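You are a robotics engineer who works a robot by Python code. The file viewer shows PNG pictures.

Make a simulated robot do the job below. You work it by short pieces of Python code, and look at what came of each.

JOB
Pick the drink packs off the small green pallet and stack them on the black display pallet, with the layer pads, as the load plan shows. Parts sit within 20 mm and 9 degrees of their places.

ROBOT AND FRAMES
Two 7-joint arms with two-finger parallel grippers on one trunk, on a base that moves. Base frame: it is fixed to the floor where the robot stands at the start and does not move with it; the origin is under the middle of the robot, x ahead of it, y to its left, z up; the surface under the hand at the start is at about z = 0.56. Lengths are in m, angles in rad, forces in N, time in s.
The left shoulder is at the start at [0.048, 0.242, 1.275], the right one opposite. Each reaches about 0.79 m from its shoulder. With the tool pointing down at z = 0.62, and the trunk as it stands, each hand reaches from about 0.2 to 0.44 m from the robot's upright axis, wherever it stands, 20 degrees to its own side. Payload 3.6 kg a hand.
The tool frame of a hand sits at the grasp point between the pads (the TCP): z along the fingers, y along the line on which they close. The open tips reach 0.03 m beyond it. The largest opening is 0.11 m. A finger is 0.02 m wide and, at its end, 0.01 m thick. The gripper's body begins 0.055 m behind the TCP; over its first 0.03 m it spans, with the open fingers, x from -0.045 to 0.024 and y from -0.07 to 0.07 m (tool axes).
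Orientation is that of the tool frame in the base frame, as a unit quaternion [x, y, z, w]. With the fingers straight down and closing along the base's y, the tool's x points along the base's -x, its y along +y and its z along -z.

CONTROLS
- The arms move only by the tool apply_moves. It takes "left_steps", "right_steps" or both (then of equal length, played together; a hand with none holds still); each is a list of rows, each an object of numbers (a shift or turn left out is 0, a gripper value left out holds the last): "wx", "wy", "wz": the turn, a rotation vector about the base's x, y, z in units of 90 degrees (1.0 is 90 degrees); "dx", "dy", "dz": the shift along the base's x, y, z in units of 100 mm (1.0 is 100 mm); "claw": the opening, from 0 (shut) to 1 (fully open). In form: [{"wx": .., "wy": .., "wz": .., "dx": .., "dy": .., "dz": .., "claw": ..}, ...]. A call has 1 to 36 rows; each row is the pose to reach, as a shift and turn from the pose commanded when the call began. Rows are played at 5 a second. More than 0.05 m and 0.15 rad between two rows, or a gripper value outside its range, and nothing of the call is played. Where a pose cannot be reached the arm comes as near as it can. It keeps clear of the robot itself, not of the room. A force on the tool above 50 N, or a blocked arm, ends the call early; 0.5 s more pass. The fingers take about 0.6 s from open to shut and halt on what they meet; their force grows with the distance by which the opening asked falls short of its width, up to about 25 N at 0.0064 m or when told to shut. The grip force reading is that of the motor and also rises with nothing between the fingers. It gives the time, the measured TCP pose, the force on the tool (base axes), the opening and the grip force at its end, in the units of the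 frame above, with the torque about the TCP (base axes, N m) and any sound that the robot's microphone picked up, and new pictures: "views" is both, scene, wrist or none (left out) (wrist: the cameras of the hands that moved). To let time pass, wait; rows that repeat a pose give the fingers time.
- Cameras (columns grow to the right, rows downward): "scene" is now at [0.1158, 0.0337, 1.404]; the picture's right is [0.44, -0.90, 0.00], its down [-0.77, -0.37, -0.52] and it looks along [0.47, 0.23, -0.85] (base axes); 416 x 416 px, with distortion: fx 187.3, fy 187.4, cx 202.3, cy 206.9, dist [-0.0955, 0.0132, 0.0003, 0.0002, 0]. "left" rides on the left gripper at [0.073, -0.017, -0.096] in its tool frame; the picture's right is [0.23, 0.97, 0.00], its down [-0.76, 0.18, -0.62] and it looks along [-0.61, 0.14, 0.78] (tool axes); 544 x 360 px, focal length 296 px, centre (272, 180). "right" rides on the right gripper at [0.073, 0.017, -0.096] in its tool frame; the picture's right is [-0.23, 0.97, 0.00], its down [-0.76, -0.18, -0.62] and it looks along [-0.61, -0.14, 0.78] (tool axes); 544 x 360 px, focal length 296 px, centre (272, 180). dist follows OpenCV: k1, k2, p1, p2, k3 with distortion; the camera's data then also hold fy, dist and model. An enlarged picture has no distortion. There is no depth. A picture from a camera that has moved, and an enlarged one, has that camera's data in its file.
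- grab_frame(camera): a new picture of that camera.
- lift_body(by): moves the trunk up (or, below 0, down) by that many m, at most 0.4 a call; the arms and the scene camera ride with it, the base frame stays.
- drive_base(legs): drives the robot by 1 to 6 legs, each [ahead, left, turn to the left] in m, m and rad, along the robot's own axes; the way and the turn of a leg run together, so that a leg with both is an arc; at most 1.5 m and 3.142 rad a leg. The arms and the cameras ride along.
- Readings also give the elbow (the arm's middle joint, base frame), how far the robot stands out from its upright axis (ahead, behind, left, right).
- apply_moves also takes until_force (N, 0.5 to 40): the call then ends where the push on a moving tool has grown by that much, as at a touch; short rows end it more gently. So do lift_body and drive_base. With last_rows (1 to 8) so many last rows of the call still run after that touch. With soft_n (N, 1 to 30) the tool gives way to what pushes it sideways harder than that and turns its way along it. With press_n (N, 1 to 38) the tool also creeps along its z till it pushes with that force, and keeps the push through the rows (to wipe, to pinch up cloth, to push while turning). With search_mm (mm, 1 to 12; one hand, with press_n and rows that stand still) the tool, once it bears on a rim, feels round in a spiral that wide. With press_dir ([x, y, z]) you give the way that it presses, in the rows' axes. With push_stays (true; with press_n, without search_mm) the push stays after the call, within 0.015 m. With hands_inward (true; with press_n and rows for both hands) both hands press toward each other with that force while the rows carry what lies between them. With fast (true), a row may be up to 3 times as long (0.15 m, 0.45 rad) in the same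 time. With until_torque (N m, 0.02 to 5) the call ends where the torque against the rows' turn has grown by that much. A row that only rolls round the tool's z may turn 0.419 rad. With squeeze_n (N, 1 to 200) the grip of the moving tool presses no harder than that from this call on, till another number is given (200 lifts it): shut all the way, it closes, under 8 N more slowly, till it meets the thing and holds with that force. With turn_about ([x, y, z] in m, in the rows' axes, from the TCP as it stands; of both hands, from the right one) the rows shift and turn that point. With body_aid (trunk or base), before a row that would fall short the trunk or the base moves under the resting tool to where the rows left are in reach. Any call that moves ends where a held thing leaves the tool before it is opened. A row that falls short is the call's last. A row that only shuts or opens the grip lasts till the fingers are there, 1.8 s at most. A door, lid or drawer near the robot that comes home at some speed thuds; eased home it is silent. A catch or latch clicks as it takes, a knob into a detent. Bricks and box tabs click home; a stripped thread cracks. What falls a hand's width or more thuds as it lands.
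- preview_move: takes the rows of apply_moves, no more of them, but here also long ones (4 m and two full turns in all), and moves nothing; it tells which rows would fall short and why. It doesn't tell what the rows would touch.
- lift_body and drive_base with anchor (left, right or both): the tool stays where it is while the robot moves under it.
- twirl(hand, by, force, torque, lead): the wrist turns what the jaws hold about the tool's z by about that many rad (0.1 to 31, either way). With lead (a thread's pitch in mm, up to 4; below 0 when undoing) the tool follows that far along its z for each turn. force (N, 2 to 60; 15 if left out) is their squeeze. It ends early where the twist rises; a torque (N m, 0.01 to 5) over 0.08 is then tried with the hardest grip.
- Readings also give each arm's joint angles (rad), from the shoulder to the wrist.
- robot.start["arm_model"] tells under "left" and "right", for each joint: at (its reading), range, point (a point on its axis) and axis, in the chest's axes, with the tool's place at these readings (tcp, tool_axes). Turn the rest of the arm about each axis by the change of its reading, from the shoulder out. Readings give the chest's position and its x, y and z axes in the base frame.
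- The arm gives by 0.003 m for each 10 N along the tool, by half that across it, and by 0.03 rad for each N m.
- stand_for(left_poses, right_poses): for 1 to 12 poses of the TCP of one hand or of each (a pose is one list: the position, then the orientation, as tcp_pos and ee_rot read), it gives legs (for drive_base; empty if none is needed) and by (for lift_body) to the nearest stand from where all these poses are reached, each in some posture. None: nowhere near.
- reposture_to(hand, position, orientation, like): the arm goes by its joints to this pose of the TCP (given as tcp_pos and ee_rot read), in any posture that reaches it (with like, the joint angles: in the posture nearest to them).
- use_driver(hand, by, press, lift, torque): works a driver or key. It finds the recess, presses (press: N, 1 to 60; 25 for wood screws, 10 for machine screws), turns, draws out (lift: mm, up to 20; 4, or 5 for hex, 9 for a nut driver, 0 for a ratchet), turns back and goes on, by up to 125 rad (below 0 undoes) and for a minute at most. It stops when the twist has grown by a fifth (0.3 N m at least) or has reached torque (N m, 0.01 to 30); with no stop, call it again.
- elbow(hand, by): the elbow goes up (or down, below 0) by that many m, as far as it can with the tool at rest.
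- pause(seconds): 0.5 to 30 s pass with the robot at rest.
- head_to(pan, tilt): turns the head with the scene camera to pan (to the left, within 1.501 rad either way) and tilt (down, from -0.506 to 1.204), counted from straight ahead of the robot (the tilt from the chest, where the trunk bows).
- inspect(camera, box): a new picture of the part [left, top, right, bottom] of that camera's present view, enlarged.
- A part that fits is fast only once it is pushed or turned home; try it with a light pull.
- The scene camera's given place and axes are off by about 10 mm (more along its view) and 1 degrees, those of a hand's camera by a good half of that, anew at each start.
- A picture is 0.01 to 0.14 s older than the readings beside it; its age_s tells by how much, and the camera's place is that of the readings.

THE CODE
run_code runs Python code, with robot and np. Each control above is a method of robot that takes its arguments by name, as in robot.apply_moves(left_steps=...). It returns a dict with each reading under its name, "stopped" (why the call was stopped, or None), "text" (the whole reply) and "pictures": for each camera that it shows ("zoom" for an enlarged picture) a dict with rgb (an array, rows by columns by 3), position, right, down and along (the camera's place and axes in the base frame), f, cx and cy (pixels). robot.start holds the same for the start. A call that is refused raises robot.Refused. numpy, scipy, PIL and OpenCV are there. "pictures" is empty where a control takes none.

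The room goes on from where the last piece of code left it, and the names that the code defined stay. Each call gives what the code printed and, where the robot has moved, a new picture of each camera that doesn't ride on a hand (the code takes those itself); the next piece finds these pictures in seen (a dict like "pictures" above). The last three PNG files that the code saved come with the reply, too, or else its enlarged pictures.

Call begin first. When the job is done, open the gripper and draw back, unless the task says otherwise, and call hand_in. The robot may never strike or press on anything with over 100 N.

Request:
begin()

```text
The code runs in /workdir/runs/start0.
clock: 0.0
left_tcp_pos: [0.0592, 0.7, 1.0328]
left_ee_rot: [0.0, 1.0, 0.0, 0.0]
left_force: [-0.7, 0.1, 0.9]
left_moment: [0.02, -0.01, 0.0]
left_gripper_width: 0.11
left_grip_force: 0.1
left_joint angles: [1.089, 0.737, 1.696, 1.592, 1.134, 2.314, -0.009]
left_elbow: [0.2253, 0.473, 1.1595]
right_tcp_pos: [0.282, 0.0396, 1.0176]
right_ee_rot: [0.0, 1.0, 0.001, 0.0]
right_force: [0.2, 0.0, -0.2]
right_moment: [-0.01, 0.03, -0.01]
right_gripper_width: 0.1099
right_grip_force: 0.1
right_joint angles: [1.555, 0.079, -1.719, 2.009, -2.272, 1.772, -1.745]
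right_elbow: [0.3586, -0.2377, 1.2381]
trunk travel left (down, up): [-0.39, 0.373]
robot x, y, heading: [-0.0028, 0.0005, -0.001]
stands out: [0.425, 0.275, 0.771, 0.305]
chest position: [0.03, 0.0003, 1.2777]
chest axes: [[0.9969, 0.0, -0.0793], [0.0, 1.0, -0.0003], [0.0793, 0.0003, 0.9969]]
head pan, tilt: [0.452, 1.019]
at 0 s; pictures: scene
```

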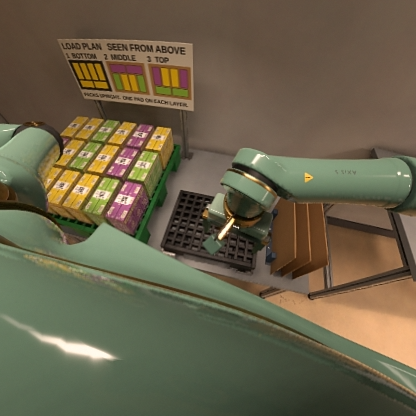

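```python
from PIL import Image
print(robot.start.keys())
print(robot.start['arm_model'])
r=robot.inspect(camera='scene', box=[50,25,205,125]); Image.fromarray(r['pictures']['zoom']['rgb']).save('plan.png')
print(r['text'])
r=robot.inspect(camera='scene', box=[35,100,195,250]); Image.fromarray(r['pictures']['zoom']['rgb']).save('packs.png')
r=robot.inspect(camera='scene', box=[150,140,350,320]); Image.fromarray(r['pictures']['zoom']['rgb']).save('pal.png')
print({k:(v if k!='rgb' else v.shape) for k,v in r['pictures']['zoom'].items()})
```

```text
dict_keys(['stopped', 'text', 'clock', 'left_tcp_pos', 'left_ee_rot', 'left_force', 'left_moment', 'left_gripper_width', 'left_grip_force', 'left_joint angles', 'left_elbow', 'right_tcp_pos', 'right_ee_rot', 'right_force', 'right_moment', 'right_gripper_width', 'right_grip_force', 'right_joint angles', 'right_elbow', 'trunk travel left (down, up)', 'robot x, y, heading', 'stands out', 'chest position', 'chest axes', 'head pan, tilt', 'pictures', 'arm_model'])
{'left': {'at': [1.08839, 0.73705, 1.69629, 1.59157, 1.13481, 2.31396, -0.0089], 'range': [[-1.15192, 2.96706], [-0.40143, 2.56563], [-2.56563, 2.56563], [0.03491, 2.51327], [-2.86234, 2.86234], [-2.86234, 2.86234], [-3.00197, 3.00197]], 'point': [[0.0195, 0.1733, 0.0003], [0.0195, 0.2414, 0.0003], [0.0809, 0.3043, -0.0318], [0.2053, 0.4725, -0.1009], [0.163, 0.559, -0.0919], [0.0333, 0.7, -0.0516], [0.0376, 0.7001, -0.1064]], 'axis': [[0.0, -1.0, -0.0003], [0.4636, -0.0002, 0.8861], [-0.656, -0.6723, 0.3431], [0.3854, 0.0924, 0.9181], [0.6624, -0.7204, -0.2056], [-0.0319, -0.8661, 0.4989], [-0.0792, -0.0004, 0.9969]], 'slides': [False, False, False, False, False, False, False], 'tcp': [0.0483, 0.7001, -0.241], 'tool_axes': [[-0.9969, 0.0, -0.0792], [0.0, 1.0, 0.0004], [0.0792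, 0.0004, -0.9969]]}, 'right': {'at': [1.55544, 0.07889, -1.71932, 2.00957, -2.27242, 1.77203, -1.7455], 'range': [[-1.15192, 2.96706], [-0.40143, 2.56563], [-2.56563, 2.56563], [0.03491, 2.51327], [-2.86234, 2.86234], [-2.86234, 2.86234], [-3.00197, 3.00197]], 'point': [[0.0195, -0.174, 0.0002], [0.0195, -0.2421, 0.0002], [0.1128, -0.2494, -0.0012], [0.3327, -0.2379, -0.0088], [0.3273, -0.1424, -0.0229], [0.2578, 0.0389, -0.0481], [0.2621, 0.0389, -0.1029]], 'axis': [[0.0, -1.0, -0.0003], [-0.0149, 0.0003, -0.9999], [0.9968, -0.0789, -0.0149], [0.0264, 0.1473, 0.9887], [-0.3549, 0.926, -0.1285], [-0.8104, 0.151, -0.5661], [0.0792, 0.0003, -0.9969]], 'slides': [False, False, False, False, False, False, False], 'tcp': [0.2728, 0.039, -0.2375], 'tool_axes': [[-0.9969, 0.0004, -0.0792], [0.0003, 1.0, 0.0004], [0.0792, 0.0003, -0.9969]]}}
2.29 times; it has an f, cx and cy of its own
{'position': array([0.1158, 0.0337, 1.404 ]), 'right': array([ 4.375e-01, -8.992e-01,  1.000e-04]), 'down': array([-0.7664, -0.373 , -0.5229]), 'along': array([ 0.4703,  0.2287, -0.8524]), 'f': 357.7, 'cx': 104.3, 'cy': 157.6, 'age_s': 0.037, 'rgb': (416, 416, 3)}
at 0 s; pictures: plan.png, packs.png, pal.png
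```

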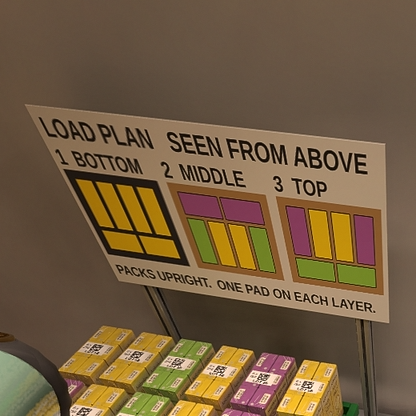

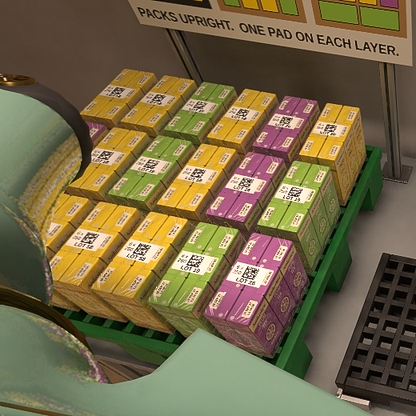

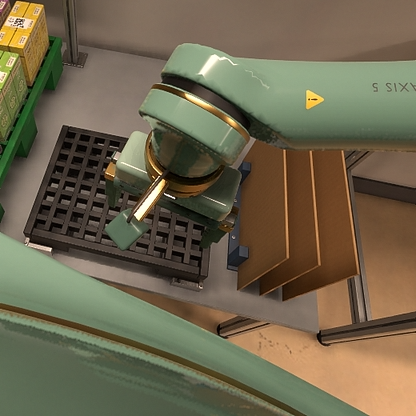

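```python
def save(p,name): Image.fromarray(p['rgb']).save(name)
r=robot.inspect(camera='scene', box=[58,38,198,112]); save(r['pictures']['zoom'],'plan.png')
a=robot.grab_frame(camera='left'); print(a['text']); save(a['pictures']['left'],'l.png')
b=robot.grab_frame(camera='right'); save(b['pictures']['right'],'r.png')
for p in (a['pictures']['left'],b['pictures']['right'],robot.start['pictures']['scene']):
    print({k:(v if k!='rgb' else v.shape) for k,v in p.items()})
```

```text
taken
{'position': array([-0.0159,  0.6838,  1.128 ]), 'right': array([-2.267e-01,  9.740e-01, -9.000e-04]), 'down': array([0.7615, 0.1778, 0.6233]), 'along': array([ 0.6073,  0.1406, -0.7819]), 'f': 295.5, 'cx': 272.0, 'cy': 180.0, 'age_s': 0.021, 'rgb': (360, 544, 3)}
{'position': array([0.2114, 0.057 , 1.1136]), 'right': array([ 2.269e-01,  9.740e-01, -5.000e-04]), 'down': array([ 0.7621, -0.1771,  0.6228]), 'along': array([ 0.6064, -0.1416, -0.7824]), 'f': 295.5, 'cx': 272.0, 'cy': 180.0, 'age_s': 0.018, 'rgb': (360, 544, 3)}
{'position': array([0.1158, 0.0337, 1.404 ]), 'right': array([ 4.375e-01, -8.992e-01,  1.000e-04]), 'down': array([-0.7664, -0.373 , -0.5229]), 'along': array([ 0.4703,  0.2287, -0.8524]), 'f': 187.3, 'cx': 202.3, 'cy': 206.9, 'fy': 187.4, 'dist': array([-0.0955,  0.0132,  0.0003,  0.0002,  0.    ]), 'model': 'radial', 'age_s': 0.037, 'rgb': (416, 416, 3)}
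at 0 s; pictures: plan.png, l.png, r.png
```

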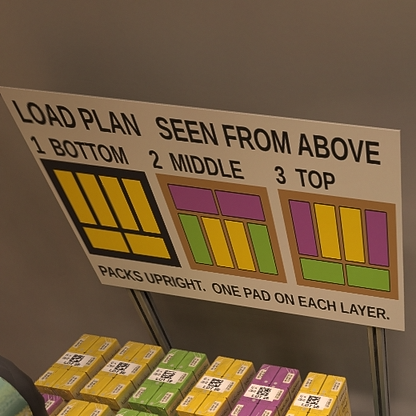

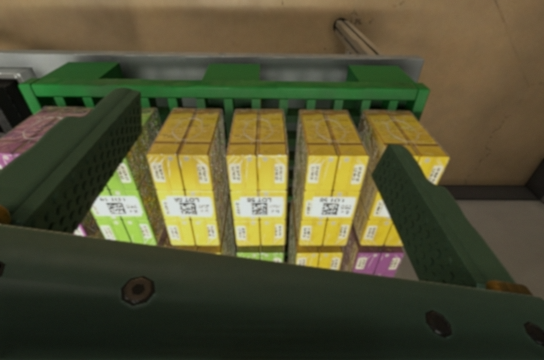

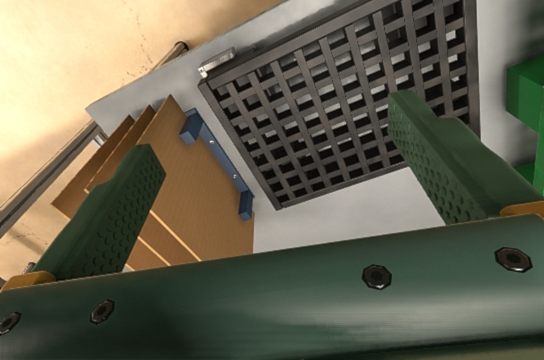

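```python
import cv2
from scipy.spatial.transform import Rotation as R
np.set_printoptions(precision=4,suppress=True,linewidth=160)
def proj(p,P):
    P=np.asarray(P,float); d=P-p['position']
    z=d@p['along']; x=d@p['right']/z; y=d@p['down']/z
    if 'dist' in p:
        k1,k2,p1,p2,k3=p['dist']; r2=x*x+y*y; s=1+k1*r2+k2*r2**2+k3*r2**3
        x,y=x*s+2*p1*x*y+p2*(r2+2*x*x), y*s+p1*(r2+2*y*y)+2*p2*x*y
    u=p['f']*x+p['cx']; v=p.get('fy',p['f'])*y+p['cy']
    u=np.where(z>0.01,u,-1e4); v=np.where(z>0.01,v,-1e4)
    return np.stack([u,v],-1)
def ray(p,u,v):
    x=(u-p['cx'])/p['f']; y=(v-p['cy'])/p.get('fy',p['f'])
    if 'dist' in p:
        x,y=cv2.undistortPoints(np.array([[[x,y]]],float),np.eye(3),np.array(p['dist'],float))[0,0]
    d=p['along']+x*p['right']+y*p['down']; return d/np.linalg.norm(d)
def hit(p,u,v,z):
    d=ray(p,u,v); return p['position']+d*(z-p['position'][2])/d[2]
def tri(obs):
    A=np.zeros((3,3)); b=np.zeros(3)
    for p,u,v in obs:
        d=ray(p,u,v); M=np.eye(3)-np.outer(d,d); A+=M; b+=M@p['position']
    X=np.linalg.solve(A,b)
    return X,[np.round(proj(p,X)-[u,v],1) for p,u,v in obs]
def ortho(p,z,xr,yr,res=0.001,grid=0.05,name=None):
    # picture: up = +x, left = +y
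    xs=np.arange(xr[1],xr[0],-res); ys=np.arange(yr[1],yr[0],-res)
    X,Y=np.meshgrid(xs,ys,indexing='ij'); uv=proj(p,np.stack([X,Y,np.full_like(X,z)],-1)).astype(np.float32)
    im=cv2.remap(p['rgb'],uv[...,0]-0.5,uv[...,1]-0.5,cv2.INTER_CUBIC)
    if grid:
        ov=im.copy()
        for x in np.arange(np.ceil(xr[0]/grid)*grid,xr[1],grid):
            r_=int(round((xr[1]-x)/res)); cv2.line(ov,(0,r_),(im.shape[1],r_),(0,255,255),1); cv2.putText(im,'%.2f'%x,(0,r_-2),0,0.38,(255,255,255),1);cv2.putText(ov,'%.2f'%x,(0,r_-2),0,0.38,(255,255,255),1)
        for y in np.arange(np.ceil(yr[0]/grid)*grid,yr[1],grid):
            c=int(round((yr[1]-y)/res)); cv2.line(ov,(c,0),(c,im.shape[0]),(0,255,255),1); cv2.putText(im,'%.2f'%y,(c+2,10),0,0.38,(255,255,255),1);cv2.putText(ov,'%.2f'%y,(c+2,10),0,0.38,(255,255,255),1)
        im=cv2.addWeighted(im,0.7,ov,0.3,0)
    if name: Image.fromarray(im).save(name)
    return im
L0=a['pictures']['left']; R0=b['pictures']['right']; S0=robot.grab_frame(camera='scene')['pictures']['scene']
ortho(S0,0.56,(0,0.9),(-0.5,1.0),res=0.0015,grid=0.1,name='o1.png')
ortho(R0,0.56,(0.1,0.8),(-0.4,0.5),res=0.001,grid=0.1,name='o2.png');
ortho(L0,0.70,(0.1,0.8),(0.2,1.1),res=0.001,grid=0.1,name='o3.png');
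```

```text
at 0 s; pictures: o1.png, o2.png, o3.png
```

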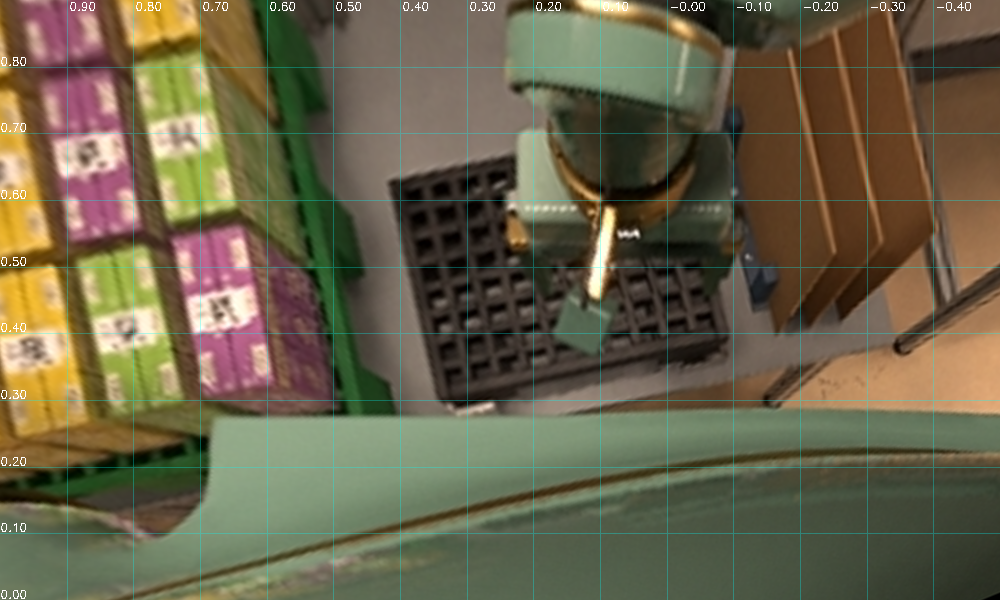

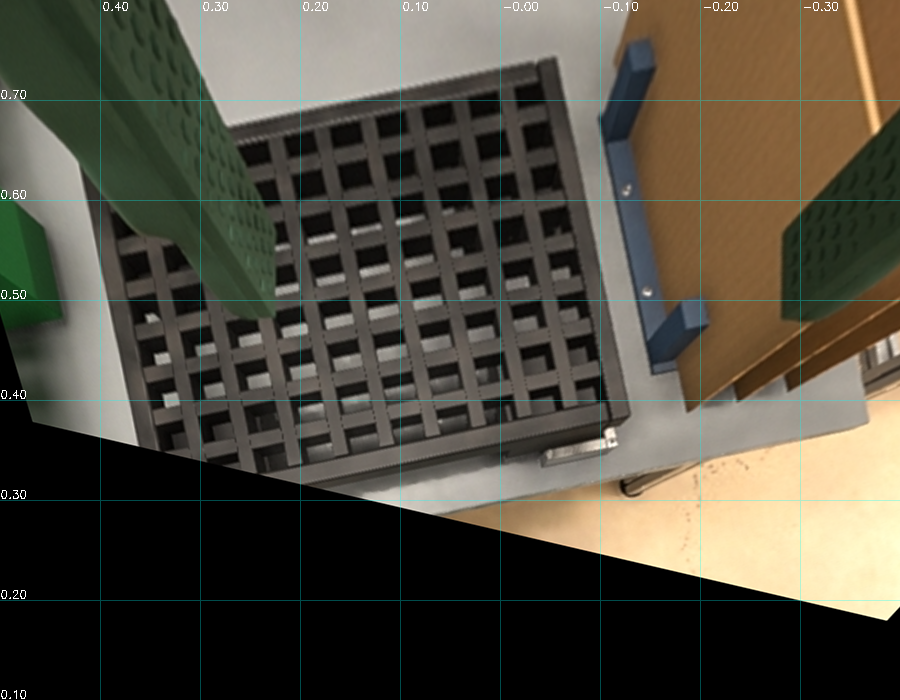

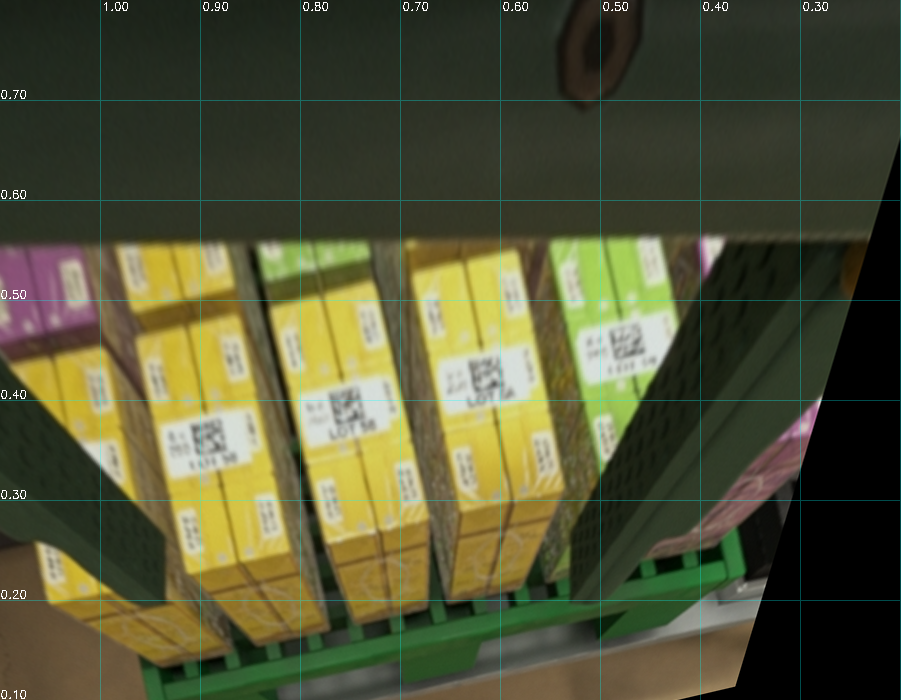

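```python
def zoom(cam,box,name=None):
    p=robot.inspect(camera=cam,box=list(box))['pictures']['zoom']
    if name: save(p,name)
    return p
z1=zoom('scene',[150,170,290,310],'z1.png')
z2=zoom('right',[170,20,330,220],'z2.png')
z3=zoom('right',[340,0,544,200],'z3.png')
for p in (z1,z2,z3): print(p['rgb'].shape,p['f'],p['cx'],p['cy'])
```

```text
(416, 416, 3) 531.0 154.1 107.7
(360, 544, 3) 531.9 311.6 288.0
(360, 544, 3) 531.9 54.4 324.0
at 0 s; pictures: z1.png, z2.png, z3.png
```

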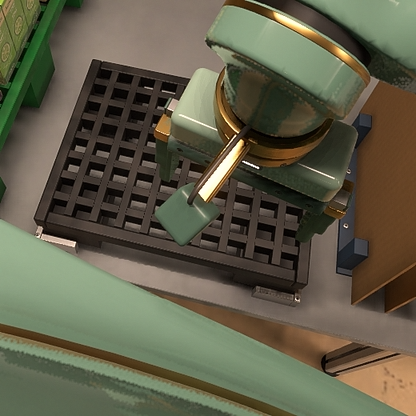

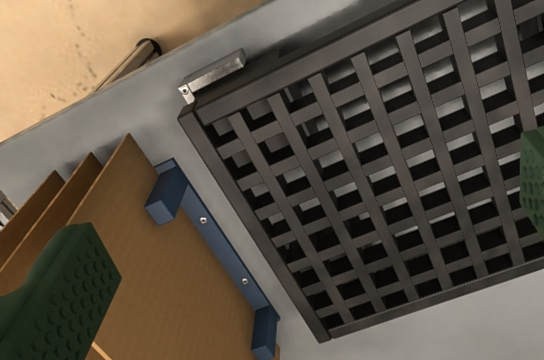

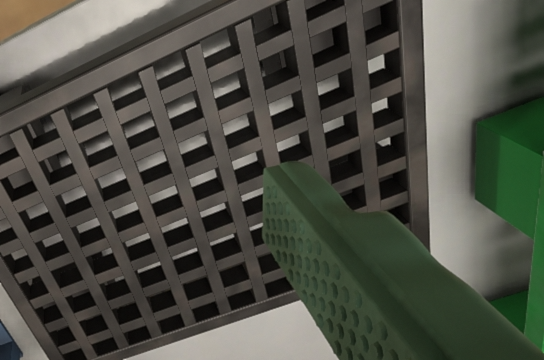

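```python
print(tri([(z1,297,297),(z2,184,90)]))
print(tri([(z1,346,226),(z2,203,220)]))
print(tri([(z1,307,285),(z2,177,118)]))
r=robot.head_to(pan=-0.6,tilt=0.8); save(r['pictures']['scene'],'h1.png')
r=robot.head_to(pan=1.2,tilt=0.8); save(r['pictures']['scene'],'h2.png')
print(r['text'])
r=robot.head_to(pan=0.45,tilt=0.8)
```

```text
(array([ 0.3151, -0.0596,  0.7348]), [array([-1.6,  2.3]), array([0.4, 5.1])])
(array([ 0.4514, -0.102 ,  0.6793]), [array([-0.2,  4.6]), array([3.6, 5.8])])
(array([ 0.3246, -0.0624,  0.7623]), [array([-1.5,  2.8]), array([1.1, 5.6])])
clock: 3.9
left_tcp_pos: [0.0592, 0.7, 1.0327]
left_ee_rot: [0.0, 1.0, 0.0, 0.0]
left_force: [-0.1, -0.8, -0.8]
left_moment: [-0.01, 0.01, 0.02]
left_gripper_width: 0.11
left_grip_force: 0.0
left_joint angles: [1.089, 0.737, 1.696, 1.592, 1.134, 2.314, -0.009]
left_elbow: [0.2252, 0.4752, 1.1564]
right_tcp_pos: [0.2819, 0.0396, 1.0176]
right_ee_rot: [0.0, 1.0, 0.001, 0.0]
right_force: [0.3, 0.6, -0.4]
right_moment: [0.01, 0.0, -0.01]
right_gripper_width: 0.1099
right_grip_force: 0.2
right_joint angles: [1.555, 0.079, -1.719, 2.009, -2.272, 1.772, -1.745]
right_elbow: [0.3586, -0.2377, 1.2381]
trunk travel left (down, up): [-0.39, 0.373]
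robot x, y, heading: [-0.0028, 0.0005, -0.001]
stands out: [0.425, 0.275, 0.771, 0.305]
chest position: [0.0299, 0.0003, 1.2777]
chest axes: [[0.9969, 0.0, -0.0792], [0.0, 1.0, -0.0003], [0.0792, 0.0003, 0.9969]]
head pan, tilt: [1.201, 0.799]
at 5 s; pictures: scene, h1.png, h2.png
```

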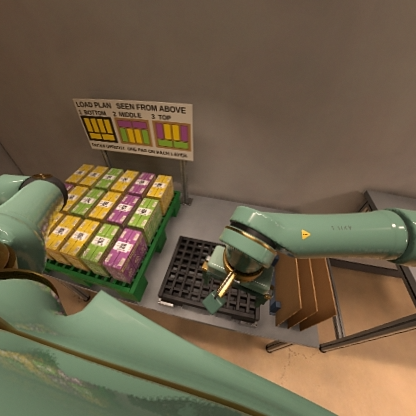

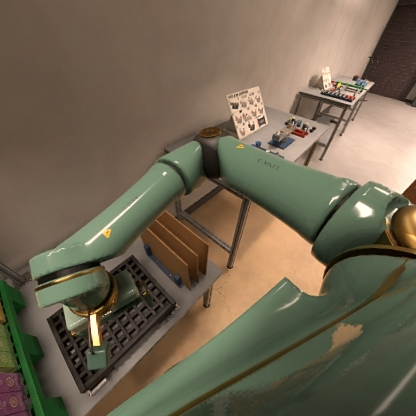

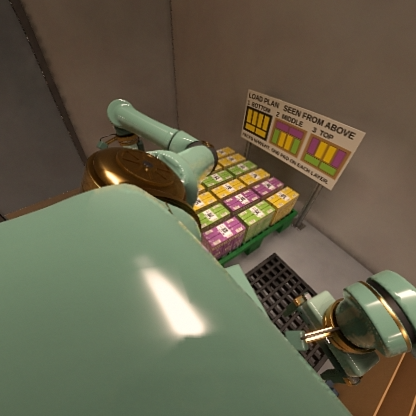

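```python
ST=dict(r)
def upd(r):
    global ST
    if 'left_tcp_pos' in r: ST=dict(r)
    return r
def pose(h): return np.array(ST[h+'_tcp_pos'],float), R.from_quat(ST[h+'_ee_rot'])
RD=R.from_quat([0,1,0,0])
def down(yaw): return R.from_euler('z',yaw)*RD
def mkrows(h,wps,step=0.045,rstep=0.14,claw=None):
    p0,r0=pose(h); rows=[]; pa,ra=p0,r0
    for wp in wps:
        pb=pa if wp[0] is None else np.array(wp[0],float); rb=ra if wp[1] is None else wp[1]
        dv=(rb*ra.inv()).as_rotvec()
        n=max(1,int(np.ceil(np.linalg.norm(pb-pa)/step)),int(np.ceil(np.linalg.norm(dv)/rstep)))
        for i in range(1,n+1):
            t=i/n; p=pa+(pb-pa)*t; rr=R.from_rotvec(dv*t)*ra
            w=(rr*r0.inv()).as_rotvec()/(np.pi/2); d=(p-p0)*10
            row=dict(wx=float(w[0]),wy=float(w[1]),wz=float(w[2]),dx=float(d[0]),dy=float(d[1]),dz=float(d[2]))
            if claw is not None: row['claw']=float(claw)
            rows.append(row)
        pa,ra=pb,rb
    return rows
def brief(h,r=None):
    r=r or ST
    p,rr=pose(h); e=(rr*RD.inv()).as_euler('xyz',degrees=True)
    print(h,'t=%.0f'%r['clock'],'pos',p,'rpy',np.round(e,1),'F',r[h+'_force'],'M',r[h+'_moment'],'w',r[h+'_gripper_width'],'g',r[h+'_grip_force'],'stop:',r['stopped'])
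def path(h,wps,claw=None,step=0.045,rstep=0.14,hold=0,quiet=False,**kw):
    rows=mkrows(h,wps,step,rstep,claw)
    rows+= [dict(rows[-1]) for _ in range(hold)]
    r=upd(robot.apply_moves(**{h+'_steps':rows},**kw))
    if not quiet: brief(h)
    tp=[w[0] for w in wps if w[0] is not None]
    if tp and r['stopped'] is None and np.linalg.norm(pose(h)[0]-tp[-1])>0.006: print('  !! short by',pose(h)[0]-tp[-1]); print(r['text'][:400])
    return r
def move(h,p=None,rot=None,**kw): return path(h,[(p,rot)],**kw)
def prev(h,wps):
    return robot.preview_move(**{h+'_steps':mkrows(h,wps)})['text']
PICS=[]
def snap(h,name=None):
    p=robot.grab_frame(camera=h)['pictures'][h]
    if h!='scene': p['tcp']=pose(h)[0]; p['rot']=pose(h)[1]; p['hand']=h
    PICS.append(p)
    if name: save(p,name)
    return p
print(prev('right',[([0.36,0.18,1.05],down(0.25))]))
print(prev('right',[([0.42,-0.15,1.05],down(0.25))]))
```

```text
every row is in reach
every row is in reach
at 5 s; pictures: scene
```

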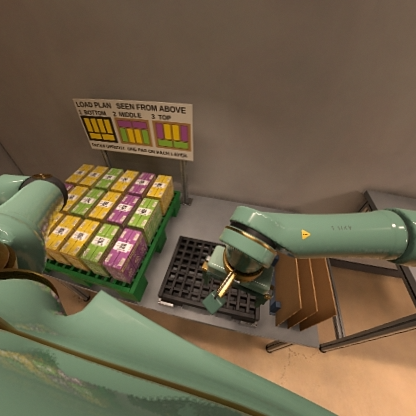

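```python
A=[snap('right')]
move('right',[0.36,0.16,1.05],down(0.25)); A.append(snap('right','a1.png'))
move('right',[0.42,0.0,1.05],down(0.25)); A.append(snap('right','a2.png'))
move('right',[0.42,-0.17,1.05],down(0.25)); A.append(snap('right','a3.png'))
```

```text
right t=7 pos [0.361  0.1616 1.0503] rpy [-0.3  0.2 14.2] F [0.1, -0.9, 0.1] M [0.0, -0.01, 0.03] w 0.1099 g 0.1 stop: None
right t=8 pos [ 0.4188 -0.0015  1.0497] rpy [ 0.5 -0.1 14.4] F [0.2, 0.1, 0.6] M [0.01, 0.02, 0.0] w 0.1099 g 0.0 stop: None
right t=9 pos [ 0.4207 -0.1691  1.0492] rpy [-0.1 -0.5 14.4] F [-0.6, -0.9, 0.6] M [0.01, 0.05, 0.0] w 0.1099 g 0.0 stop: None
at 9 s; pictures: scene, a1.png, a2.png, a3.png
```

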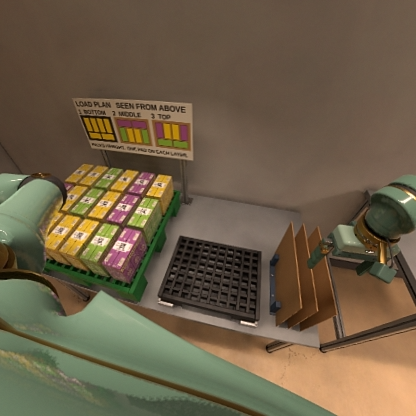

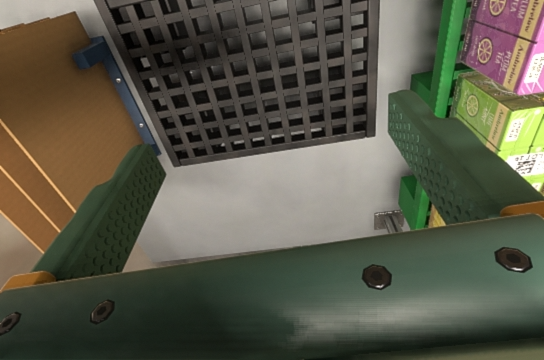

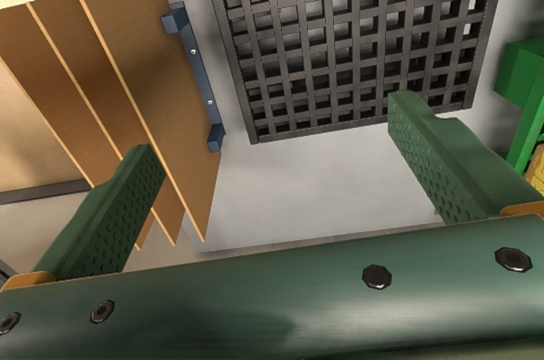

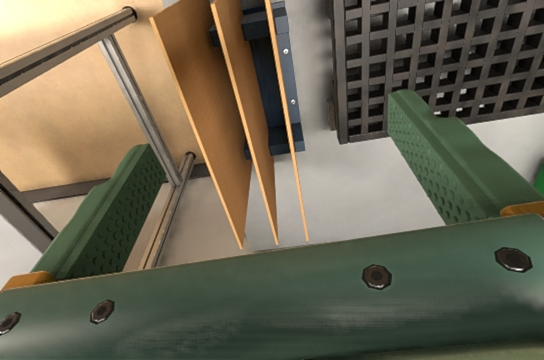

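```python
print('farR',tri([(A[0],276,210),(A[1],174,166),(A[2],251,143),(A[3],340,143)]))
print('farL',tri([(A[1],375,136),(A[2],472,108)]))
print('s1',tri([(A[0],212,142),(A[1],117,80),(A[2],193,51),(A[3],286,50)]))
print('s2',tri([(A[0],234,177),(A[1],143,125),(A[2],211,101),(A[3],293,101)]))
print('p1',tri([(A[2],203,242),(A[3],308,240)]))
print('p2',tri([(A[2],174,246),(A[3],277,244)]))
print('p3',tri([(A[2],141,249),(A[3],241,249)]))
S1=snap('scene')
z1=zoom('scene',[145,210,345,350],'z1.png')
z2=zoom('scene',[40,150,190,310],'z2.png')
```

```text
farR (array([ 0.6386, -0.0342,  0.6663]), [array([-0., -0.]), array([ 0.2, -0.2]), array([-0.4,  0.3]), array([ 0.2, -0.2])])
farL (array([0.5587, 0.35  , 0.6692]), [array([0. , 0.1]), array([-0. , -0.2])])
s1 (array([ 0.4983, -0.1402,  0.5803]), [array([-0.4,  0.5]), array([ 1. , -0.1]), array([-0.5, -0.2]), array([ 0.2, -0.1])])
s2 (array([ 0.5974, -0.1201,  0.576 ]), [array([ 1.2, -1.1]), array([-0.9, -0. ]), array([-1. ,  0.9]), array([0.4, 0. ])])
p1 (array([ 0.7185, -0.1035,  0.8354]), [array([ 0. , -0.6]), array([0. , 0.6])])
p2 (array([ 0.7325, -0.1528,  0.8329]), [array([ 0. , -0.5]), array([0. , 0.5])])
p3 (array([ 0.7506, -0.2128,  0.8275]), [array([-0.1,  0.6]), array([ 0. , -0.6])])
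at 9 s; pictures: z1.png, z2.png
```

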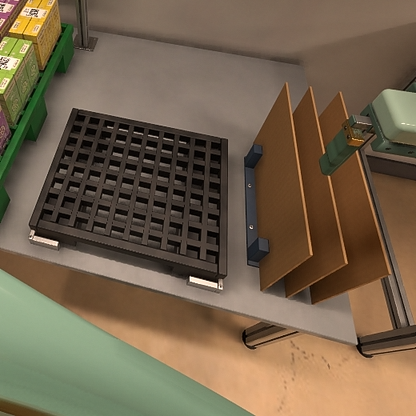

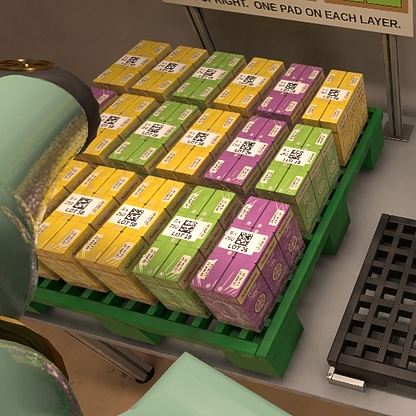

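```python
pl=[zoom('scene',[70,95,139,164],'z1.png'),zoom('scene',[100,97,169,166],'z2.png'),zoom('scene',[132,100,201,169],'z3.png')]
```

```text
at 9 s; pictures: z1.png, z2.png, z3.png
```

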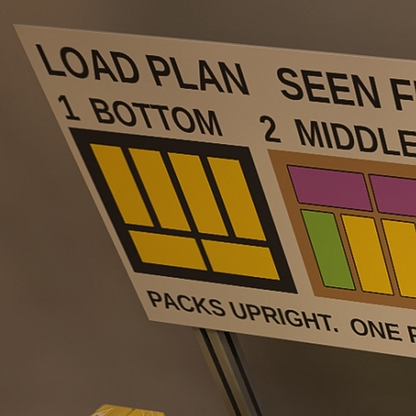

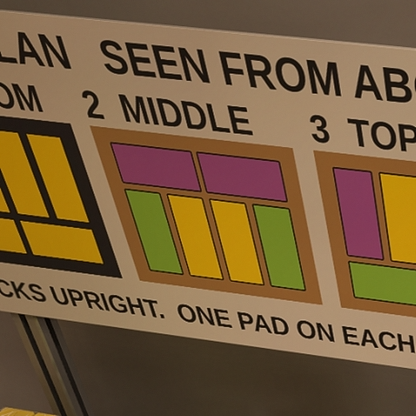

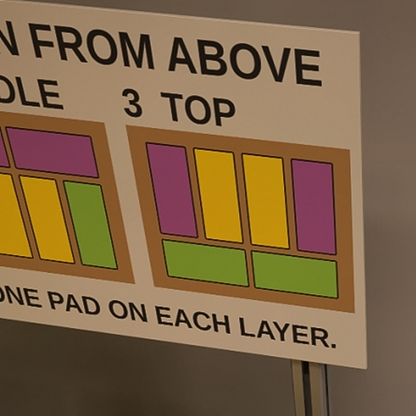

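```python
cs=[[(69,127),(249,146),(298,294),(134,271)],[(90,126),(290,147),(323,305),(136,281)],[(126,125),(350,149),(354,313),(154,286)]]
outs=[]
for p,c in zip(pl,cs):
    H=cv2.getPerspectiveTransform(np.float32(c),np.float32([(20,20),(420,20),(420,320),(20,320)]))
    o=cv2.warpPerspective(p['rgb'],H,(440,340),flags=cv2.INTER_CUBIC); outs.append(o)
    hsv=cv2.cvtColor(o,cv2.COLOR_RGB2HSV).astype(int)
    for nm,m in (('Y',(hsv[...,0]>17)&(hsv[...,0]<30)&(hsv[...,1]>200)&(hsv[...,2]>120)),('G',(hsv[...,0]>30)&(hsv[...,0]<60)&(hsv[...,1]>120)&(hsv[...,2]>80)),('P',(hsv[...,0]>150)&(hsv[...,0]<178)&(hsv[...,1]>90)&(hsv[...,2]>80))):
        n,lab,st,ce=cv2.connectedComponentsWithStats(m.astype(np.uint8))
        for i in range(1,n):
            if st[i,4]>3000: print(nm,'u(far+) %.0f v(left+) %.0f'%(170-ce[i,1],220-ce[i,0]),'size',st[i,2:4])
    print()
Image.fromarray(np.hstack(outs)).save('plan.png')
```

```text
Y u(far+) 42 v(left+) 133 size [ 70 160]
Y u(far+) 42 v(left+) 44 size [ 70 159]
Y u(far+) 42 v(left+) -44 size [ 69 159]
Y u(far+) 42 v(left+) -131 size [ 69 159]
Y u(far+) -88 v(left+) -86 size [158  70]
Y u(far+) -88 v(left+) 87 size [159  70]

Y u(far+) -43 v(left+) 40 size [ 70 157]
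Y u(far+) -43 v(left+) -46 size [ 70 157]
G u(far+) -42 v(left+) 127 size [ 72 156]
G u(far+) -43 v(left+) -134 size [ 71 158]
P u(far+) 87 v(left+) 85 size [161  72]
P u(far+) 86 v(left+) -89 size [160  72]

Y u(far+) 43 v(left+) 44 size [ 71 160]
Y u(far+) 43 v(left+) -44 size [ 71 160]
G u(far+) -88 v(left+) 87 size [160  71]
G u(far+) -88 v(left+) -88 size [159  72]
P u(far+) 42 v(left+) 132 size [ 71 162]
P u(far+) 42 v(left+) -132 size [ 71 160]
at 9 s; pictures: plan.png
```

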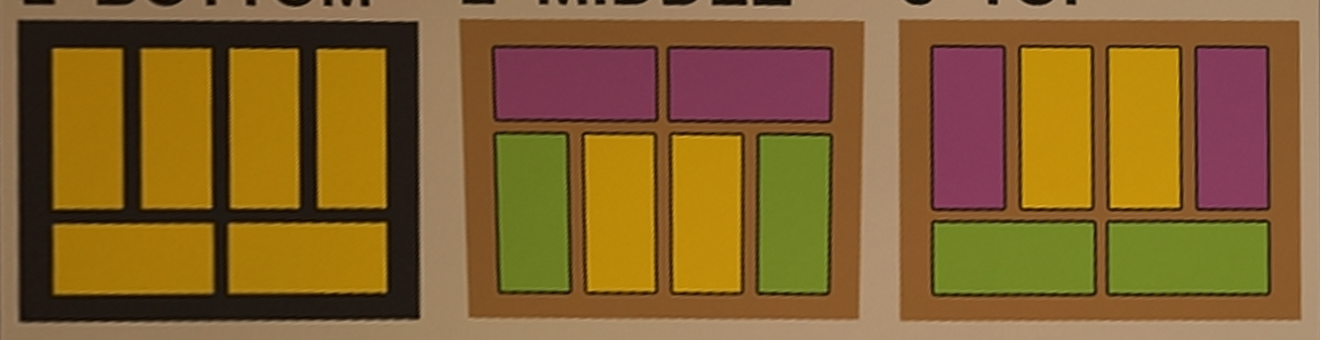

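```python
def ori(yaw,pitch=0,roll=0): return R.from_euler('z',yaw)*R.from_euler('y',pitch)*R.from_euler('x',roll)*RD
Y0=0.205
LV=[([0.15,0.62,1.03],ori(Y0)),([0.22,0.45,1.03],ori(Y0)),([0.33,0.45,1.03],ori(Y0+0.4)),([0.33,0.60,1.03],ori(Y0,0.25)),([0.25,0.70,1.03],ori(Y0-0.5,0.1)),([0.2,0.60,0.95],ori(Y0,0,0.2))]
print(robot.preview_move(left_steps=mkrows('left',LV,step=0.2,rstep=0.4))['text'])
# sign corners
S1
```

```text
every row is in reach
at 9 s; pictures: scene
```

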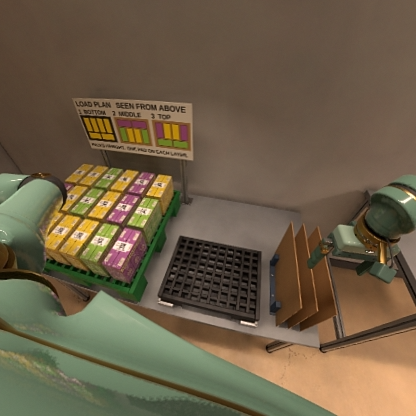

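```python
B=[snap('left')]
for p,o in LV:
    move('left',p,o,hold=2); B.append(snap('left'))
def sheet(ps,name,cols=2):
    ims=[p['rgb'] if isinstance(p,dict) else p for p in ps]
    while len(ims)%cols: ims.append(np.zeros_like(ims[0]))
    Image.fromarray(np.vstack([np.hstack(ims[i:i+cols]) for i in range(0,len(ims),cols)])).save(name)
sheet(B[1:],'b.png')
```

```text
left t=11 pos [0.1478 0.6207 1.0291] rpy [ 0.1 -0.  11.8] F [-0.6, 0.2, -0.8] M [0.02, -0.04, 0.01] w 0.11 g 0.0 stop: None
left t=12 pos [0.2213 0.451  1.0311] rpy [ 0.1 -0.  11.7] F [0.0, 0.8, -0.2] M [0.01, 0.0, 0.01] w 0.11 g 0.1 stop: None
left t=14 pos [0.3307 0.449  1.0288] rpy [-0.1  0.  34.4] F [-0.3, 0.1, -0.8] M [0.01, -0.01, 0.02] w 0.11 g 0.1 stop: None
left t=16 pos [0.3289 0.5971 1.0292] rpy [ 0.  14.5 11.8] F [-1.1, -0.9, 0.4] M [0.02, -0.02, 0.01] w 0.11 g 0.0 stop: None
left t=17 pos [0.25   0.7023 1.0316] rpy [ -0.2   5.3 -16.9] F [0.0, -0.8, -0.7] M [-0.01, -0.01, 0.01] w 0.11 g 0.1 stop: None
left t=19 pos [0.2007 0.6007 0.9535] rpy [11.6  0.3 11.9] F [-0.2, 0.2, 0.2] M [-0.01, -0.02, -0.02] w 0.11 g 0.1 stop: None
at 19 s; pictures: scene, b.png
```

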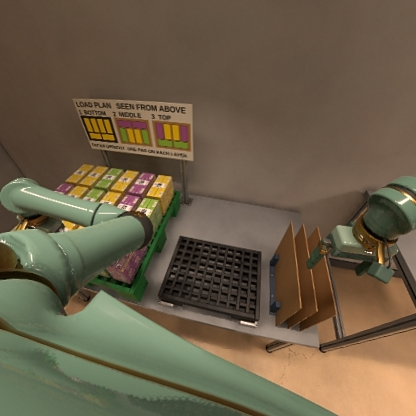

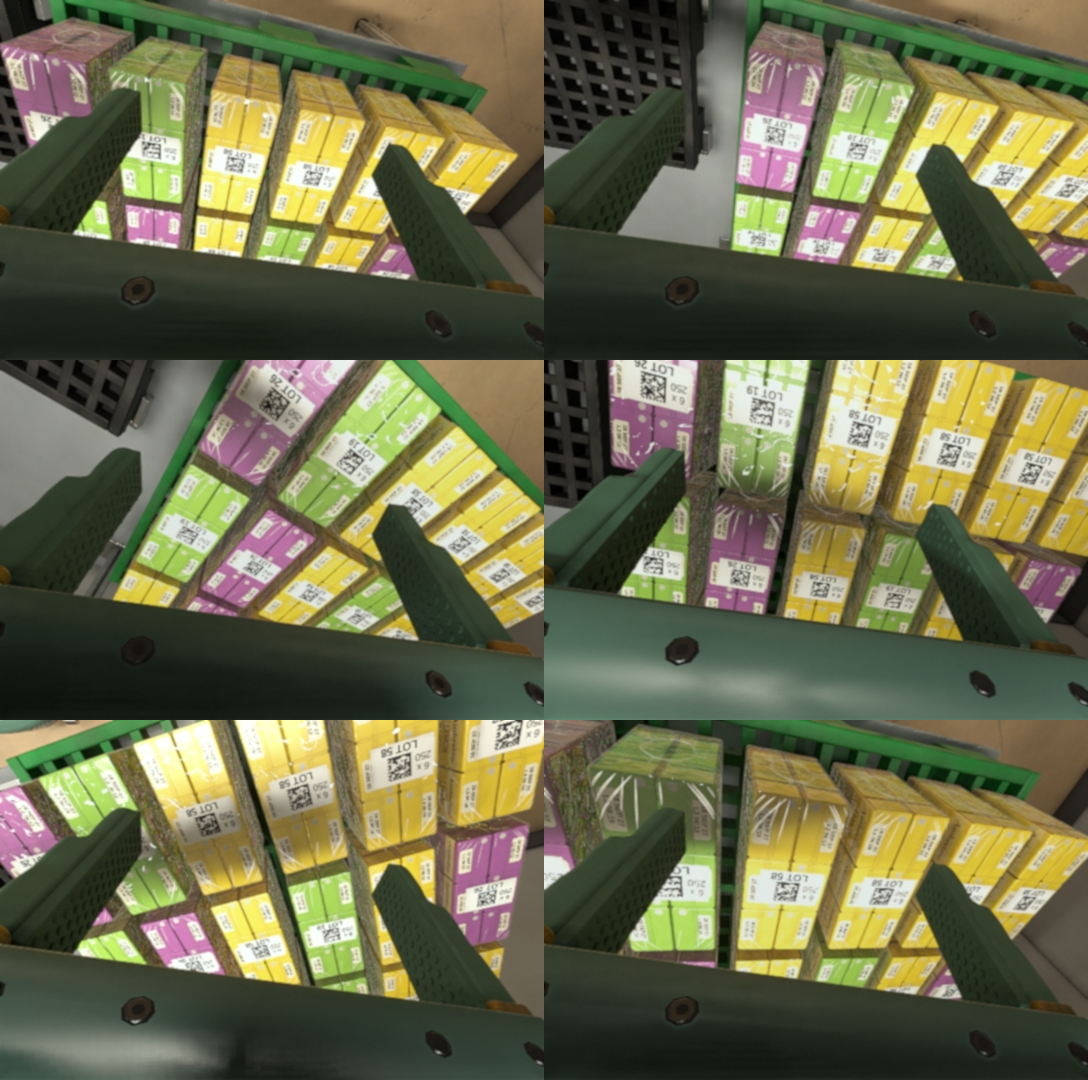

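```python
print('P',tri([(B[2],231,135),(B[3],273,44),(B[4],110,27)]))
print('G',tri([(B[1],150,148),(B[2],314,149),(B[3],354,100),(B[4],218,52)]))
print('Y1',tri([(B[1],236,163),(B[4],315,73),(B[5],207,104),(B[6],243,169)]))
print('Y2',tri([(B[1],316,174),(B[2],462,178),(B[3],464,183),(B[4],406,94),(B[5],300,77),(B[6],337,174)]))
```

```text
P (array([0.3269, 0.4482, 0.8315]), [array([-0.5,  0.5]), array([ 0.1, -0.5]), array([ 0.9, -0.1])])
G (array([0.3028, 0.5422, 0.8371]), [array([ 2.5, -0.4]), array([-0.8,  2.3]), array([-1.7,  0.5]), array([-0.6, -4.2])])
Y1 (array([0.2833, 0.6367, 0.8337]), [array([ 0.4, -1.2]), array([ 0.2, -1.3]), array([0.8, 1.3]), array([-0.5,  1.2])])
Y2 (array([0.261 , 0.7331, 0.8332]), [array([-0.7,  1.1]), array([-1.6, -0.3]), array([-1.8,  0.4]), array([ 0.7, -2.3]), array([ 0.4, -0.9]), array([2.4, 0.2])])
at 19 s; pictures: none, as the robot has not moved
```

```python
from scipy.optimize import least_squares
MASK={}
m=np.ones((360,544),np.uint8)
cv2.fillPoly(m,[np.int32([(0,195),(15,160),(45,112),(90,103),(108,83),(146,85),(147,135),(85,228),(435,268),(368,178),(380,138),(412,142),(428,175),(455,180),(490,235),(500,275),(544,280),(544,360),(0,360)])],0)
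MASK['left']=m; MASK['right']=m[:,::-1].copy()
CAL={'left':np.zeros(6),'right':np.zeros(6)}
def corr(p,c=None):
    if 'hand' not in p: return p
    c=CAL[p['hand']] if c is None else c
    q=dict(p); Rt=p['rot']; dR=Rt*R.from_rotvec(c[3:6])*Rt.inv()
    q['position']=p['position']+Rt.apply(c[:3])
    for k in ('right','down','along'): q[k]=dR.apply(p[k])
    q.pop('hand'); q['h']=p['hand']
    return q
def T2W(u,v,yaw=Y0): return np.stack([u*np.cos(yaw)-v*np.sin(yaw),u*np.sin(yaw)+v*np.cos(yaw)],-1)
def W2T(P,yaw=Y0):
    P=np.asarray(P,float); o=P.copy(); o[...,0]=P[...,0]*np.cos(yaw)+P[...,1]*np.sin(yaw); o[...,1]=-P[...,0]*np.sin(yaw)+P[...,1]*np.cos(yaw); return o
def W(u,v,z): return np.array([*T2W(np.float64(u),np.float64(v)),z])
def orthoT(p,z,ur,vr,res=0.001,grid=0,name=None,withmask=False):
    p=corr(p)
    us=ur[1]-res*np.arange(int(round((ur[1]-ur[0])/res))); vs=vr[1]-res*np.arange(int(round((vr[1]-vr[0])/res)))
    U,V=np.meshgrid(us,vs,indexing='ij'); P=np.concatenate([T2W(U,V),np.full(U.shape+(1,),z)],-1)
    uv=proj(p,P).astype(np.float32)-0.5
    im=cv2.remap(p['rgb'],uv[...,0],uv[...,1],cv2.INTER_CUBIC)
    if withmask:
        mk=MASK[p['h']] if 'h' in p and not p.get('zoomed') else np.ones(p['rgb'].shape[:2],np.uint8)
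        return im,cv2.remap(mk,uv[...,0],uv[...,1],cv2.INTER_NEAREST),P
    if grid: im=gridT(im,ur,vr,res,grid)
    if name: Image.fromarray(im).save(name)
    return im
def gridT(im,ur,vr,res,grid):
    im=im.copy(); ov=im.copy()
    for x in np.arange(np.ceil(ur[0]/grid)*grid,ur[1],grid):
        r_=int(round((ur[1]-x)/res)); cv2.line(ov,(0,r_),(im.shape[1],r_),(0,255,255),1)
        for I in (im,ov): cv2.putText(I,'%.2f'%x,(0,r_-2),0,0.38,(255,255,255),1)
    for y in np.arange(np.ceil(vr[0]/grid)*grid,vr[1],grid):
        c=int(round((vr[1]-y)/res)); cv2.line(ov,(c,0),(c,im.shape[0]),(0,255,255),1)
        for I in (im,ov): cv2.putText(I,'%.2f'%y,(c+2,10),0,0.38,(255,255,255),1)
    return cv2.addWeighted(im,0.7,ov,0.3,0)
def tracks(views,z,ur,vr,pts=None,hw=18,sw=9,thr=0.8,res=0.001):
    O=[orthoT(p,z,ur,vr,res,withmask=True) for p in views]
    G=[cv2.GaussianBlur(o[0].astype(np.float32),(0,0),1.0) for o in O]
    out=[]
    for (u,v) in pts:
        r_=int(round((ur[1]-u)/res)); c=int(round((vr[1]-v)/res)); k=hw+sw
        ok=[i for i,o in enumerate(O) if r_-k>=0 and c-k>=0 and o[1][r_-hw-3:r_+hw+4,c-hw-3:c+hw+4].min()>0]
        if len(ok)<2: continue
        P=O[0][2][r_,c]; ok.sort(key=lambda i:np.linalg.norm(views[i]['position']-P))
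        ref=ok[0]; T=G[ref][r_-hw:r_+hw+1,c-hw:c+hw+1]
        obs=[(ref,*proj(corr(views[ref]),P))]
        for i in ok[1:]:
            S=cv2.matchTemplate(G[i][r_-k:r_+k+1,c-k:c+k+1],T,cv2.TM_CCOEFF_NORMED)
            a_,b_=np.unravel_index(S.argmax(),S.shape)
            if S.max()<thr or min(a_,b_)==0 or max(a_,b_)>=2*sw: continue
            da=0.5*(S[a_-1,b_]-S[a_+1,b_])/(S[a_-1,b_]-2*S[a_,b_]+S[a_+1,b_]); db=0.5*(S[a_,b_-1]-S[a_,b_+1])/(S[a_,b_-1]-2*S[a_,b_]+S[a_,b_+1])
            Q=W(ur[1]-(r_+a_+da-sw)*res,vr[1]-(c+b_+db-sw)*res,z)
            obs.append((i,*proj(corr(views[i]),Q)))
        if len(obs)>1: out.append((P,obs))
    return out
def bundle(views,trs,c0=None):
    n=len(trs)
    def f(x):
        vs=[corr(p,x[:6]) for p in views]; X=x[6:].reshape(-1,3); e=[]
        for j,(P,obs) in enumerate(trs):
            for i,u,v in obs: e.append(proj(vs[i],X[j])-[u,v])
        return np.concatenate([np.concatenate(e),x[:3]/0.005*0.3,x[3:6]/0.01*0.3])
    x0=np.concatenate([np.zeros(6) if c0 is None else c0]+[t[0] for t in trs])
    s=least_squares(f,x0,loss='soft_l1',f_scale=0.5,x_scale=0.001)
    e=f(s.x)[:-6]; print('rms0 %.2f rms %.2f n %d'%(np.sqrt(np.mean(f(x0)[:-6]**2)),np.sqrt(np.mean(e**2)),len(e)//2))
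    cov=np.linalg.inv(s.jac.T@s.jac)*0.3**2; print('cal',s.x[:6],'sd',np.sqrt(np.diag(cov))[:6])
    return s.x[:6],s.x[6:].reshape(-1,3)
print(W2T(np.array([[0.3269,0.4482],[0.3028,0.5422],[0.261,0.7331],[0.6386,-0.0342],[0.5587,0.35]])))
pts=[(0.409+0.18*i,0.372+0.098*j) for i in range(3) for j in range(6)]
trs=tracks(B,0.833,(0.25,0.9),(0.25,1.0),pts,hw=22)
print([len(t[1]) for t in trs])
c,X=bundle(B,trs); print(W2T(X))
```

```text
[[ 0.4113  0.3723]
 [ 0.4068  0.4692]
 [ 0.4048  0.6646]
 [ 0.6183 -0.1635]
 [ 0.6182  0.2289]]
[3, 4, 4, 3, 2, 3, 2]
rms0 1.06 rms 0.37 n 21
cal [-0.0041  0.0005  0.0091 -0.0092  0.0081 -0.0049] sd [0.0012 0.001  0.0013 0.0032 0.0025 0.0016]
[[0.4082 0.4738 0.8255]
 [0.4077 0.572  0.8284]
 [0.4079 0.6685 0.8283]
 [0.4099 0.7656 0.828 ]
 [0.5853 0.4746 0.8257]
 [0.5846 0.5704 0.8272]
 [0.5842 0.6671 0.8285]]
at 19 s; pictures: none, as the robot has not moved
```

```python
CAL['left']=c.copy()
print(ST['text'])
print(prev('right',[([0.30,-0.45,1.05],ori(1.7))]))
for j,(u,v) in enumerate([(0.762,0.865),(0.762,0.374),(0.585,0.6),(0.408,0.865)]):
    print(robot.stand_for(left_poses=[list(W(u,v,0.81))+list(ori(Y0).as_quat()),list(W(u,v,1.0))+list(ori(Y0).as_quat())])['text'])
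```

```text
clock: 18.8
left_tcp_pos: [0.2007, 0.6007, 0.9535]
left_ee_rot: [-0.103, 0.99, 0.1, -0.013]
left_force: [-0.2, 0.2, 0.2]
left_mean force: [-0.03, -0.13, 0.08]
left_moment: [-0.01, -0.02, -0.02]
left_gripper_width: 0.11
left_grip_force: 0.1
left_joint angles: [0.934, 0.068, 1.564, 1.951, 1.571, 2.047, 0.75]
left_elbow: [0.2822, 0.294, 1.0736]
right_tcp_pos: [0.4211, -0.1696, 1.0492]
right_ee_rot: [-0.125, 0.992, -0.001, 0.002]
right_force: [-0.3, 0.1, 0.5]
right_mean force: [0.19, -0.02, 0.43]
right_moment: [0.01, 0.04, 0.0]
right_gripper_width: 0.1099
right_grip_force: 0.1
right_joint angles: [1.744, 0.728, -1.805, 1.976, -2.08, 1.658, -2.651]
right_elbow: [0.2987, -0.4286, 1.2914]
left joints allow a turn about the tool's z of: [3.665, -2.269]
trunk travel left (down, up): [-0.39, 0.373]
robot x, y, heading: [-0.0028, 0.0005, -0.001]
stands out: [0.479, 0.275, 0.672, 0.495]
chest position: [0.0292, 0.0012, 1.2771]
chest axes: [[0.9969, 0.0, -0.0793], [0.0, 1.0, -0.0002], [0.0793, 0.0002, 0.9969]]
head pan, tilt: [0.449, 0.799]
right hand would fall short: row 4, 5, 6, 7, 8, 9, 10, 11 (row 4: joint 3, 7 at its end (1 is at the shoulder); short by 0.024 m and 0.122 rad; another posture of the arm reaches the last pose; with body_aid the robot looks for a place from which the rows are in reach)
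legs: [[-0.075, 0.675, 0.0], [0.0, 0.0, -0.524]]
by: -0.2
legs: [[0.0, 0.225, 0.0], [0.0, 0.0, -0.524]]
by: -0.2
legs: [[0.0, 0.15, 0.0]]
by: -0.2
legs: [[0.0, 0.3, 0.0]]
by: -0.1
at 19 s; pictures: scene
```

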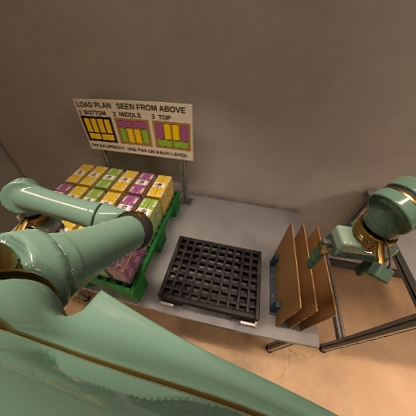

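```python
for pp,oo in (([0.25,-0.42,1.0],ori(0.3,0.6,0.5)),([0.2,-0.45,1.0],ori(0.0,0.55,0.5))):
    print(prev('right',[(pp,oo)]))
```

```text
right hand would fall short: row 4, 5, 6, 7 (row 4: joint 7 at its end (1 is at the shoulder); short by 0.028 m and 0.07 rad; another posture of the arm reaches the last pose; with body_aid the robot looks for a place from which the rows are in reach)
right hand would fall short: row 6, 7, 8, 9 (row 6: joint 7 at its end (1 is at the shoulder); short by 0.036 m and 0.087 rad; another posture of the arm reaches the last pose; with body_aid the robot looks for a place from which the rows are in reach)
at 19 s; pictures: scene
```

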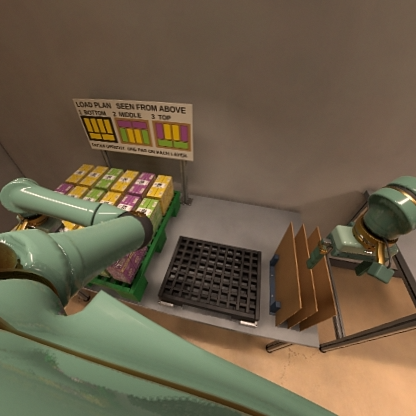

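```python
AM=robot.start['arm_model']
def fk(h,q,chest=None):
    m=AM[h]; cp,cR=chest if chest is not None else (np.array(ST['chest position']),np.array(ST['chest axes']).T)
    Rm=np.eye(3); t=np.zeros(3); pts=[]; axs=[]
    for i in range(7):
        a=np.array(m['axis'][i]); a/=np.linalg.norm(a); p=np.array(m['point'][i])
        pts.append(cp+cR@(Rm@p+t)); axs.append(cR@Rm@a)
        Ri=R.from_rotvec(a*(q[i]-m['at'][i])).as_matrix()
        t=Rm@(p-Ri@p)+t; Rm=Rm@Ri
    return cp+cR@(Rm@np.array(m['tcp'])+t), R.from_matrix(cR@Rm@np.array(m['tool_axes']).T), np.array(pts), np.array(axs)
for h in ('left','right'):
    o=fk(h,ST[h+'_joint angles']); print(o[0],pose(h)[0],(o[1]*pose(h)[1].inv()).magnitude()); print(o[2])
pp,oo=[0.22,0.50,1.02],ori(0.0,0.65,-0.45)
print(prev('left',[(pp,oo)]))
```

```text
[0.2007 0.6021 0.953 ] [0.2007 0.6007 0.9535] 0.0023425456506388016
[[0.0487 0.1745 1.2758]
 [0.0487 0.2426 1.2758]
 [0.1191 0.249  1.2145]
 [0.2822 0.2929 1.073 ]
 [0.2723 0.3886 1.0824]
 [0.2091 0.565  1.1391]
 [0.2066 0.5758 1.0853]]
[ 0.4207 -0.1693  1.0496] [ 0.4211 -0.1696  1.0492] 0.002465217917252312
[[ 0.0487 -0.1728  1.2758]
 [ 0.0487 -0.2409  1.2758]
 [ 0.1183 -0.3031  1.2824]
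 [ 0.3    -0.4273  1.2927]
 [ 0.357  -0.3511  1.2757]
 [ 0.4195 -0.1691  1.2396]
 [ 0.4199 -0.1692  1.1846]]
every row is in reach
at 19 s; pictures: scene
```

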